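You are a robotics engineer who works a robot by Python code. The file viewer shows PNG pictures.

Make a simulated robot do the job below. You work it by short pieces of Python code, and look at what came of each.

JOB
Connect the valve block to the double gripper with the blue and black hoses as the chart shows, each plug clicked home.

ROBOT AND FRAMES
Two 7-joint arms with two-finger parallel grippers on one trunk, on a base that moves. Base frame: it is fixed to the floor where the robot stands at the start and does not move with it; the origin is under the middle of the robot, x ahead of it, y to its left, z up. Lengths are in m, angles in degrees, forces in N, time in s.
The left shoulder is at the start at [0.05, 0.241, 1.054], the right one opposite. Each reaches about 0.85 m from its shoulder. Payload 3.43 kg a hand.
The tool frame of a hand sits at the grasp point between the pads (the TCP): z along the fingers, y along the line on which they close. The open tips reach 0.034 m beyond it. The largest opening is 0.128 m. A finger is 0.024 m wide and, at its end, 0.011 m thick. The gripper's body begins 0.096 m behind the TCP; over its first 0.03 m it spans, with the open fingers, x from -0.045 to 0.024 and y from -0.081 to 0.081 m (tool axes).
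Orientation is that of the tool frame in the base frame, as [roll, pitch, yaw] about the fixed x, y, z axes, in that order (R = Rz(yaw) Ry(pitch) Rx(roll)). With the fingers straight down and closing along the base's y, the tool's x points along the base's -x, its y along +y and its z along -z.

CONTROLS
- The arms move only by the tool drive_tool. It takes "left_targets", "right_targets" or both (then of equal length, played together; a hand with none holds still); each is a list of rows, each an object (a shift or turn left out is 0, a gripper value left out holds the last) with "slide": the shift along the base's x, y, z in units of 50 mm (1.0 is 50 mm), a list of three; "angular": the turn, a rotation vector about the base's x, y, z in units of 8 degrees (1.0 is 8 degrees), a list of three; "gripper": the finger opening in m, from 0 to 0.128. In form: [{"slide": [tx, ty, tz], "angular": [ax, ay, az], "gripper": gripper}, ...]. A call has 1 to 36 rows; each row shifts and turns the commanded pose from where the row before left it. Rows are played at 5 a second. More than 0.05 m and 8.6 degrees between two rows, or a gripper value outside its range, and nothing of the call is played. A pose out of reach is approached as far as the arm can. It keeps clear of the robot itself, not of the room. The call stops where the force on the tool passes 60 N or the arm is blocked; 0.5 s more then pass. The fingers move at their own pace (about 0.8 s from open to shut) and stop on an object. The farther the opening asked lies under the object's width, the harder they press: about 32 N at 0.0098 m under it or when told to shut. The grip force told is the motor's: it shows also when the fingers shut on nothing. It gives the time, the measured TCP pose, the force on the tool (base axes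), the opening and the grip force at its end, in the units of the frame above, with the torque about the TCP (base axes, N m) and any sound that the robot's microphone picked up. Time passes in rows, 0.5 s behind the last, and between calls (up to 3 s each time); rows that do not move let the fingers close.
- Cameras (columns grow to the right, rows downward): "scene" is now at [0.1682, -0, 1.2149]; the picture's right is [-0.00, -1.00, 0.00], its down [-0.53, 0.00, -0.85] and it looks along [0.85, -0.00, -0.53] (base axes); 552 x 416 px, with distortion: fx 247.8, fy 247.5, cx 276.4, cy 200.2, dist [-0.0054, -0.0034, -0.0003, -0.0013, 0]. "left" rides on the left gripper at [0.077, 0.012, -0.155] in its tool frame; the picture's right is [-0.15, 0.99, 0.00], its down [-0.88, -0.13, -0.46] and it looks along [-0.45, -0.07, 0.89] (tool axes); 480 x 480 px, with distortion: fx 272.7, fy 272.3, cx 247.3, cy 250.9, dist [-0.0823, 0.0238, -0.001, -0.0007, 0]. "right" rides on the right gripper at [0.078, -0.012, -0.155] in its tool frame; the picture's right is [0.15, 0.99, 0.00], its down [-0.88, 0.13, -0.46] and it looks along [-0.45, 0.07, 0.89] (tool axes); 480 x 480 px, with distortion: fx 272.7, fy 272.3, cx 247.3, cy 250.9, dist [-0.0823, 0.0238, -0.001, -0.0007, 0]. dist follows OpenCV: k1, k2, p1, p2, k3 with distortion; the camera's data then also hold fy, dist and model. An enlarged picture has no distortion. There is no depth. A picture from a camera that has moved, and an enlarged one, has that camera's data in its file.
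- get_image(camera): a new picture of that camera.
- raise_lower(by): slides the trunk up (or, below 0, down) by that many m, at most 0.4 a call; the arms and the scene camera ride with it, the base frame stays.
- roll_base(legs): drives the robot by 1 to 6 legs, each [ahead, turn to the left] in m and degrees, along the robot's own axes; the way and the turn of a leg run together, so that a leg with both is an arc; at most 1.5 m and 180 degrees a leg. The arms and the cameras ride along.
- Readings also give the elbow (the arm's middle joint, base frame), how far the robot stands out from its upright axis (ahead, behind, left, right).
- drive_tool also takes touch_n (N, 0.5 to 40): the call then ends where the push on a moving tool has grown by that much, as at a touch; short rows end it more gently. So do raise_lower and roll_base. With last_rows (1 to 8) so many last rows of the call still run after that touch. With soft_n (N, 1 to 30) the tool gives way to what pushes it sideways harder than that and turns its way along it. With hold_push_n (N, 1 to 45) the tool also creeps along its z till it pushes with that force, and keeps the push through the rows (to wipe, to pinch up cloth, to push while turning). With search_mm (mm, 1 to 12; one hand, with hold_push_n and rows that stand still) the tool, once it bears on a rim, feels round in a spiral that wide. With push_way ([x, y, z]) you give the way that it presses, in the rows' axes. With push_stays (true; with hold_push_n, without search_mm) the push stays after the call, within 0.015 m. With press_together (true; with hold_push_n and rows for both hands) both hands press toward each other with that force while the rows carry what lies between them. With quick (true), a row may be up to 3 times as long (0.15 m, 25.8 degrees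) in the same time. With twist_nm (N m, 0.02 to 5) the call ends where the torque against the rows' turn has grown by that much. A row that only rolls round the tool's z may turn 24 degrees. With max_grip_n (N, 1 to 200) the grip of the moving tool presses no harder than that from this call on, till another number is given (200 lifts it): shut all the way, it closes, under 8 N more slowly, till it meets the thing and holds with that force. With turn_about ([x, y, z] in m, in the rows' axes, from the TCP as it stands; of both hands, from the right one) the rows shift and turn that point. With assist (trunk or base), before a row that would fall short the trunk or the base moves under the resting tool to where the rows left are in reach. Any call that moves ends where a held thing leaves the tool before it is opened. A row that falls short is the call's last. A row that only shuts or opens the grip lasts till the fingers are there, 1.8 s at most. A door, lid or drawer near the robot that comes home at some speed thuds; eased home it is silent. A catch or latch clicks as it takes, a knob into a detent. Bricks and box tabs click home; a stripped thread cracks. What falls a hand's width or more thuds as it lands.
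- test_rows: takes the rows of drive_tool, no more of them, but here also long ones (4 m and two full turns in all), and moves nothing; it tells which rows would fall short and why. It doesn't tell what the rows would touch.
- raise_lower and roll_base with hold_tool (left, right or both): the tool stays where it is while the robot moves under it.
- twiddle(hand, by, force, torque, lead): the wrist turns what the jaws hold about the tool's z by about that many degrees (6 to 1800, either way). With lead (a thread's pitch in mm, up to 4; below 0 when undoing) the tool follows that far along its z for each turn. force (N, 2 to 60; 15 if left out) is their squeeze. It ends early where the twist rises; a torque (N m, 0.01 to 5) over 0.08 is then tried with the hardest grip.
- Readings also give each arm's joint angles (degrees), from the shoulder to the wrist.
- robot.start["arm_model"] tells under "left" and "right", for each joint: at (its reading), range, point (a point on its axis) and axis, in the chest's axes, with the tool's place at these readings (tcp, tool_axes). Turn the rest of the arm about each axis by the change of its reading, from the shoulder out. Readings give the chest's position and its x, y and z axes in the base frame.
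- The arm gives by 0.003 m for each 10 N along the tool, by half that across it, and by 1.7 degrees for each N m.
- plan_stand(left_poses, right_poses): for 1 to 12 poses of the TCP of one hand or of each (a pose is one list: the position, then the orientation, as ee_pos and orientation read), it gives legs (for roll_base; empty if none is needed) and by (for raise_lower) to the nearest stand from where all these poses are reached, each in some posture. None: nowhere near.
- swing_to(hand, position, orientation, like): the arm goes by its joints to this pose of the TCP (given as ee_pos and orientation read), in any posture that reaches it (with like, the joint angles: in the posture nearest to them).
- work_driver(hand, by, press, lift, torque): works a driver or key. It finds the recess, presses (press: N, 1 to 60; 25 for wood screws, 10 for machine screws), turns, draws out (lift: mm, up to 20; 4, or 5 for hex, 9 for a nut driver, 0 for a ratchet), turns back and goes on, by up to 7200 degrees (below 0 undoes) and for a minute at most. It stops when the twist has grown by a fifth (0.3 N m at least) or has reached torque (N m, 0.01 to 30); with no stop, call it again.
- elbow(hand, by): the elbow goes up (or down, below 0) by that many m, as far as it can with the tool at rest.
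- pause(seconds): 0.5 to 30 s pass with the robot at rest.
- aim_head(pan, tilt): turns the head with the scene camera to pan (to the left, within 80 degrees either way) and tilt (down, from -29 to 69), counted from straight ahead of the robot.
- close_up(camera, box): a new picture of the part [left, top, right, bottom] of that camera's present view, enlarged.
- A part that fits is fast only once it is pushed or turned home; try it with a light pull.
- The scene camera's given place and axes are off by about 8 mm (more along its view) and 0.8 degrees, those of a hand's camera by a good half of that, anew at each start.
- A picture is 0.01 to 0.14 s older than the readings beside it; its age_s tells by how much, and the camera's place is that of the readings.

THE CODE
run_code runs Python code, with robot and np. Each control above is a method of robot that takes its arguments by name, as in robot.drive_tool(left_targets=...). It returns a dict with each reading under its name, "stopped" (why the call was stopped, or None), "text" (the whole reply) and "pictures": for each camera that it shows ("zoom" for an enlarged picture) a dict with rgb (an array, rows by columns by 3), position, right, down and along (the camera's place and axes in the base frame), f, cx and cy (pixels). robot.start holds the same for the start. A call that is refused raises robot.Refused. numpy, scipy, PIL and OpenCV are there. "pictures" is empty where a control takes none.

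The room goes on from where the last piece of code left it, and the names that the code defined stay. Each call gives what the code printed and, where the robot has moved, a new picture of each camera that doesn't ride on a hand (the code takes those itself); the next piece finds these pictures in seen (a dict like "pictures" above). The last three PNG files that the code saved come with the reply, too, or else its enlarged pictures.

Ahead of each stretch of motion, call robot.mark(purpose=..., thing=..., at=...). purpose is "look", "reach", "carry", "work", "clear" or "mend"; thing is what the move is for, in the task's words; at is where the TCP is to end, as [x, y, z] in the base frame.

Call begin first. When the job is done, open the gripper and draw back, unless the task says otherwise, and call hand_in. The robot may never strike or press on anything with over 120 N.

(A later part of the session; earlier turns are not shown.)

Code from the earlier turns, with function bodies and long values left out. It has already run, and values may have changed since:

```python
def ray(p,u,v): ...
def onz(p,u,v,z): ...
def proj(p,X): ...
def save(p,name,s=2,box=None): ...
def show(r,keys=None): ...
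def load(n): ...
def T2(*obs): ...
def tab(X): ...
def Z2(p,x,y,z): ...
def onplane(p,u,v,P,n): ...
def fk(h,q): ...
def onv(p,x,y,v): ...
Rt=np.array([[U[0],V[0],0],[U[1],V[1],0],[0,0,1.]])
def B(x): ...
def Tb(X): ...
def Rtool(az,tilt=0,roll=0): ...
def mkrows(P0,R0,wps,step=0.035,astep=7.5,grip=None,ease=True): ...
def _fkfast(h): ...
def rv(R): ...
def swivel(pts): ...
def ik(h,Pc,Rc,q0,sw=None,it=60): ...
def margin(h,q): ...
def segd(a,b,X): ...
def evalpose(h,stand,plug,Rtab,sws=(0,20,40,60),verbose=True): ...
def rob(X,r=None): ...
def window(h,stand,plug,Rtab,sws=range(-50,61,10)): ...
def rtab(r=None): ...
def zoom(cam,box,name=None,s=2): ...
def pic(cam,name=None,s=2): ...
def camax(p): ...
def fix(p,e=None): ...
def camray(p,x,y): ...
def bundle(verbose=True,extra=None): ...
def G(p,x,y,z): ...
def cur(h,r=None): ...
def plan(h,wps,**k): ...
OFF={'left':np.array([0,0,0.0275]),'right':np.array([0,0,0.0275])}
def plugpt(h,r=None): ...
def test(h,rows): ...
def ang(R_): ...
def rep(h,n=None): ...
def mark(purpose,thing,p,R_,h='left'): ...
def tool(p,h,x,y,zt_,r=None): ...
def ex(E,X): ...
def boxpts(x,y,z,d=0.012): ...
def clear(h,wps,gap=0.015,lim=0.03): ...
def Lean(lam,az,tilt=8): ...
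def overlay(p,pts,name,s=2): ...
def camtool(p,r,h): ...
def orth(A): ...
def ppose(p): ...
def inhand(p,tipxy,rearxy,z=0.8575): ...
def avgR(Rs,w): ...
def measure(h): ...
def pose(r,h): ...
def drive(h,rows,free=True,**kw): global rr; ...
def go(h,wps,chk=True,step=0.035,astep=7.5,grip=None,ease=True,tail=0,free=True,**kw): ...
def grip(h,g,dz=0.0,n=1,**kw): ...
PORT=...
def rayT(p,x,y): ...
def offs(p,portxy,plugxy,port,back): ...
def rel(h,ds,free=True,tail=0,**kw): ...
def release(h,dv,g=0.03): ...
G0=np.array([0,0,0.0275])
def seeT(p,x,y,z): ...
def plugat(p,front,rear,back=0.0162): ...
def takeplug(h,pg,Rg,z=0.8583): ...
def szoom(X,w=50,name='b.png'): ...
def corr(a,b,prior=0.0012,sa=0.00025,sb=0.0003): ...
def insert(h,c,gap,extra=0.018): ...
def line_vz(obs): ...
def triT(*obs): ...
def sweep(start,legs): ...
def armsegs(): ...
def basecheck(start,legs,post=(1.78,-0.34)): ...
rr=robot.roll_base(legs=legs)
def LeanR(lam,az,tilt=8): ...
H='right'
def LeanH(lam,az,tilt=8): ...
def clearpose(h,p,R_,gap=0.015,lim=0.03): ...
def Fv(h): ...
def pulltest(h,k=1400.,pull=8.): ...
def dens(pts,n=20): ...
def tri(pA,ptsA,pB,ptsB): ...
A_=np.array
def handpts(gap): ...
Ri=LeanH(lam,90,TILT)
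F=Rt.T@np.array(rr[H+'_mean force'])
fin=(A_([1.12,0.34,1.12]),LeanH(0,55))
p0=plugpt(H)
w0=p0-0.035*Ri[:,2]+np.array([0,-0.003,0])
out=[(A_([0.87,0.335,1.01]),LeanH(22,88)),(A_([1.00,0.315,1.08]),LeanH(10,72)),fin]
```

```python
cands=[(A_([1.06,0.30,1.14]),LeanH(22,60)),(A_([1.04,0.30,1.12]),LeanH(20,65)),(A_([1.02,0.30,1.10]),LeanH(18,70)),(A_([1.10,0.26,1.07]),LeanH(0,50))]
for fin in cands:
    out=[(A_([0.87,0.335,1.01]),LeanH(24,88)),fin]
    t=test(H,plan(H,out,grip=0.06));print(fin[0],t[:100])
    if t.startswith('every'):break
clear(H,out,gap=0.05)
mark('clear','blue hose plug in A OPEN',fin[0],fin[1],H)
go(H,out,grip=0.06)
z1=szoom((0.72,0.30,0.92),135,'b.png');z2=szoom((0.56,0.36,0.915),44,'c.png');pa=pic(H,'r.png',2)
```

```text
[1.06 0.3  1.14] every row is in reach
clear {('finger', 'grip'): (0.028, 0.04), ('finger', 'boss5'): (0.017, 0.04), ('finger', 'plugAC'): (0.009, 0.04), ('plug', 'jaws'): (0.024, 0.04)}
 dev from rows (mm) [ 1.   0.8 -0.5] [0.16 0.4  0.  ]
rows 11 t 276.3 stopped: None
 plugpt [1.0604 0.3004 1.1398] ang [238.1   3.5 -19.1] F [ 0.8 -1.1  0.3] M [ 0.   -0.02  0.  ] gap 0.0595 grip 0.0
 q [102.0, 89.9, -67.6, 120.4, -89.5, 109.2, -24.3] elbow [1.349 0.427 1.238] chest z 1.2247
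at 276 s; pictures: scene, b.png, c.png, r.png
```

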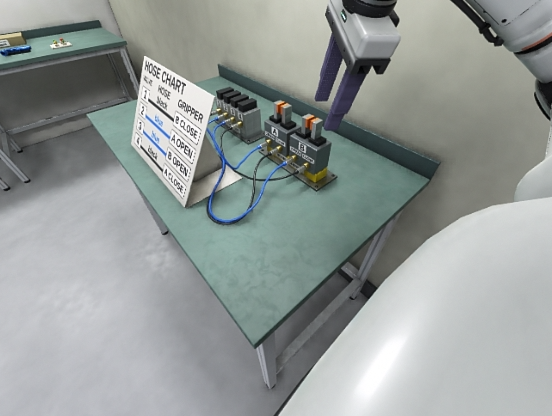

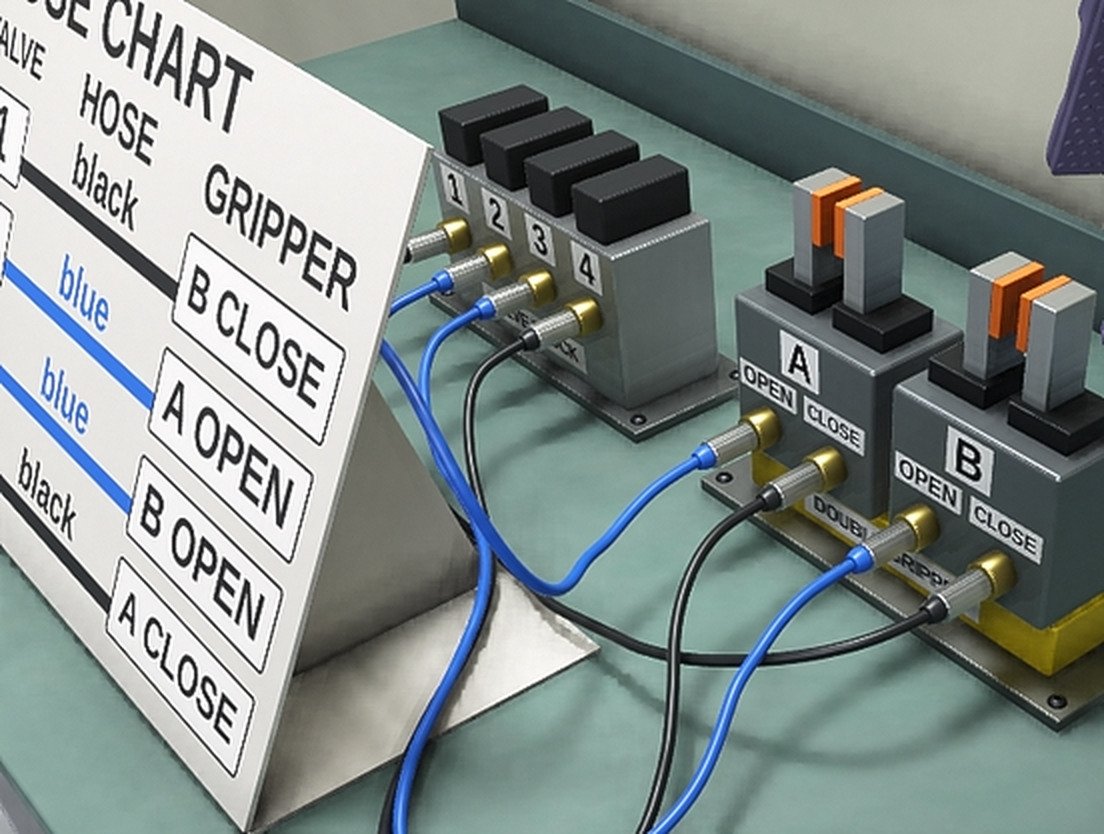

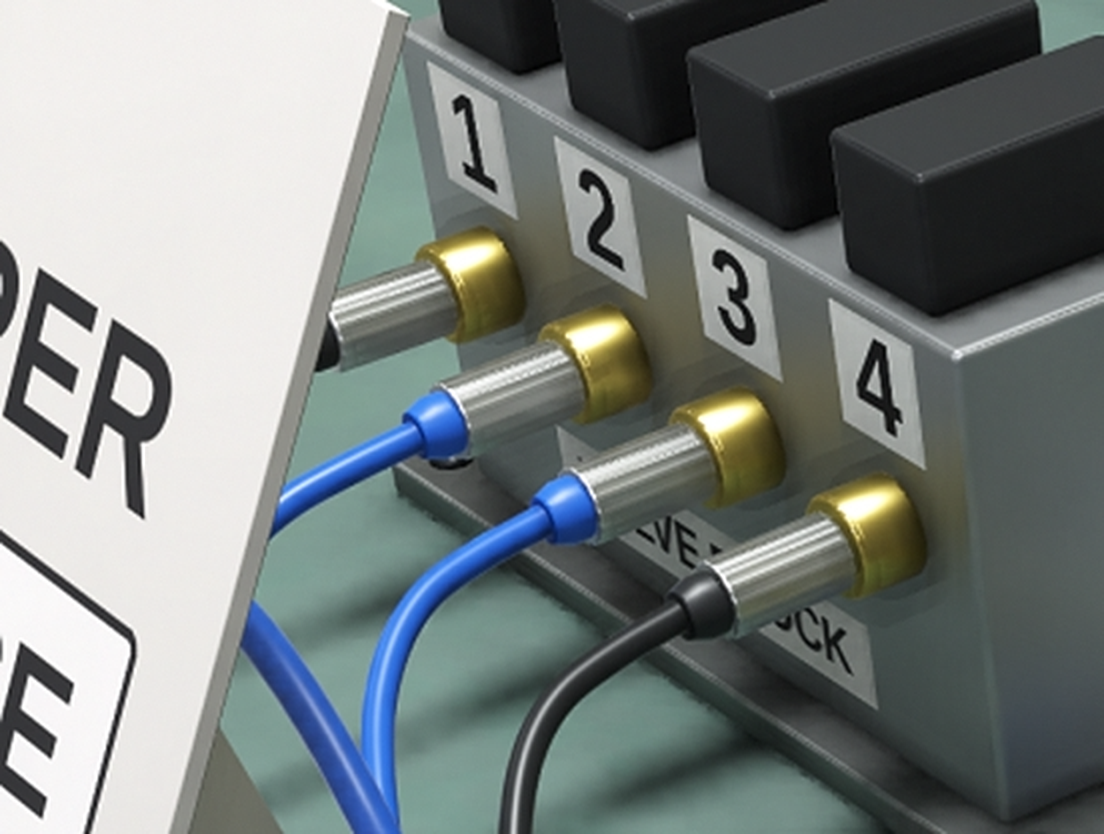

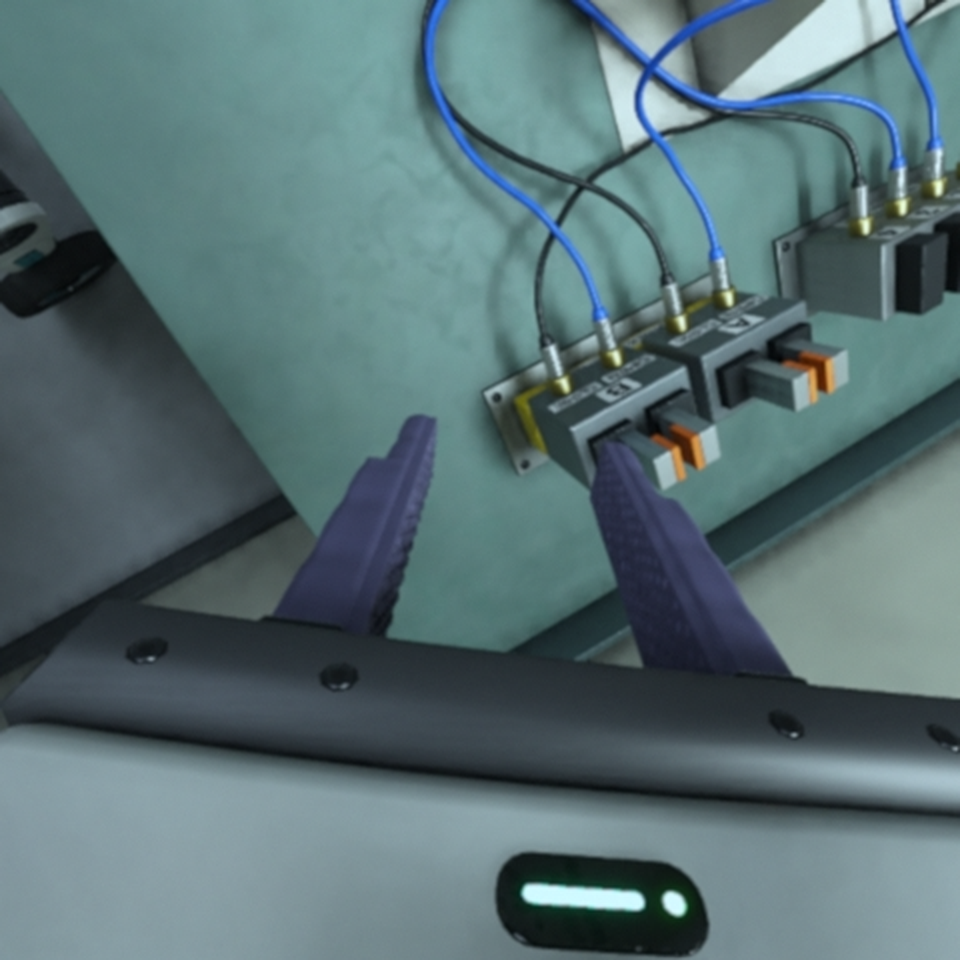

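```python
z2=szoom((0.875,0.365,0.915),62,'c.png')
s=pic('scene','s.png',2)
for X in [(0.395,0.212,1.114),(0.818,0.212,1.114)]: print(proj(fix(s),B(A_(X)))[0]*2)
for k in ['AO','AC','BO','BC']: print(k,(proj(fix(z2),B(PORT[k]-A_([0,0.035,0])))[0]*2).round(0))
```

```text
[288.5633 111.1837]
[430.4359 193.5083]
AO [228. 315.]
AC [366. 408.]
BO [565. 541.]
BC [729. 652.]
at 276 s; pictures: c.png, s.png
```

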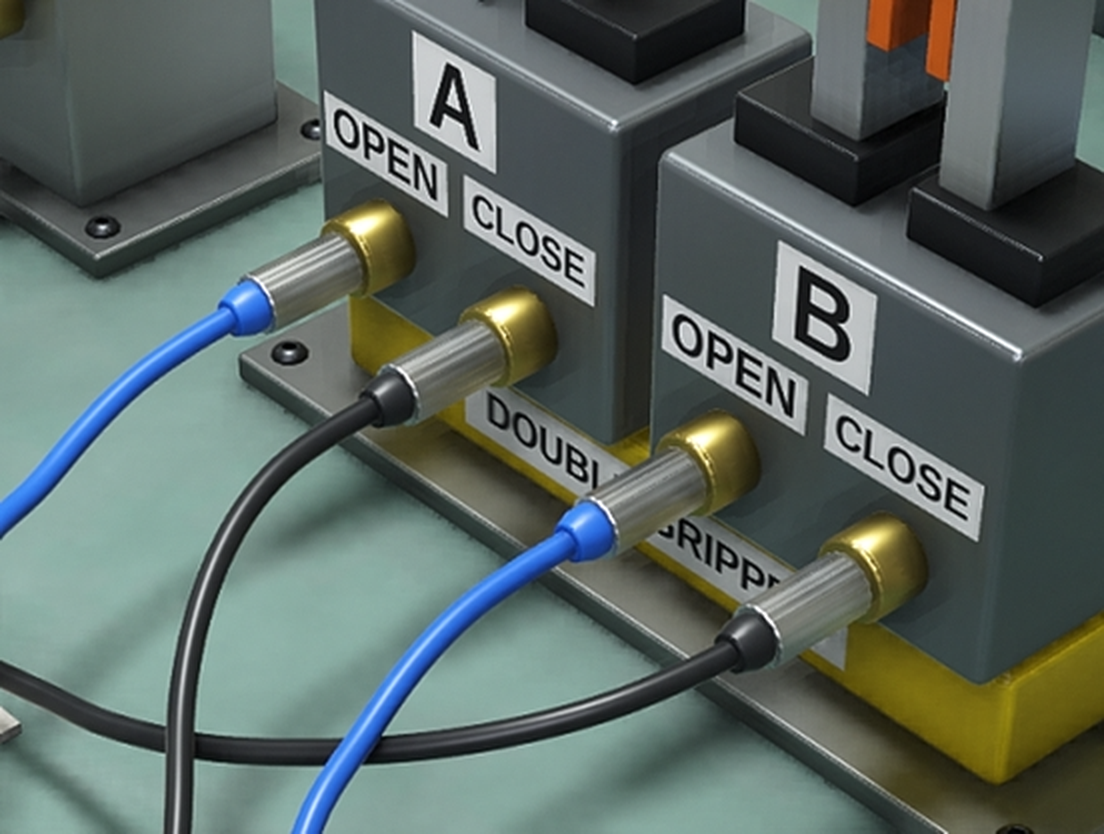

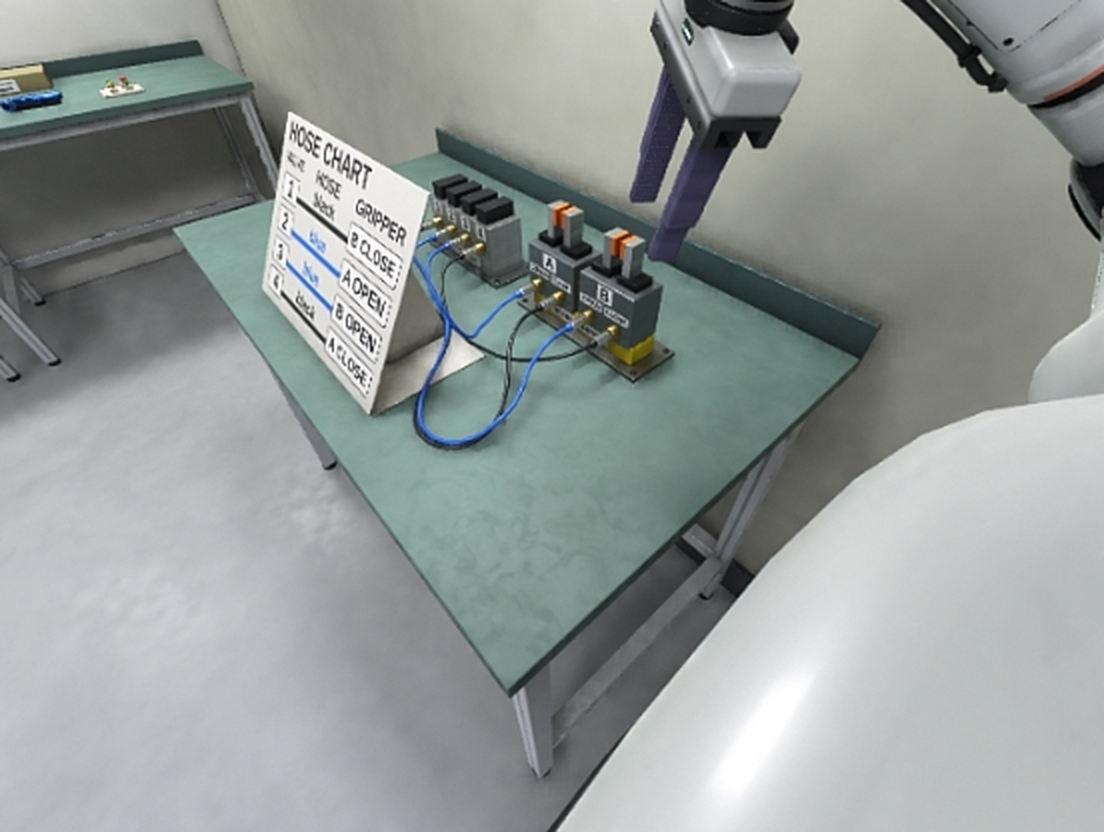

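Request:
hand_in()

```text
Handed in.
```

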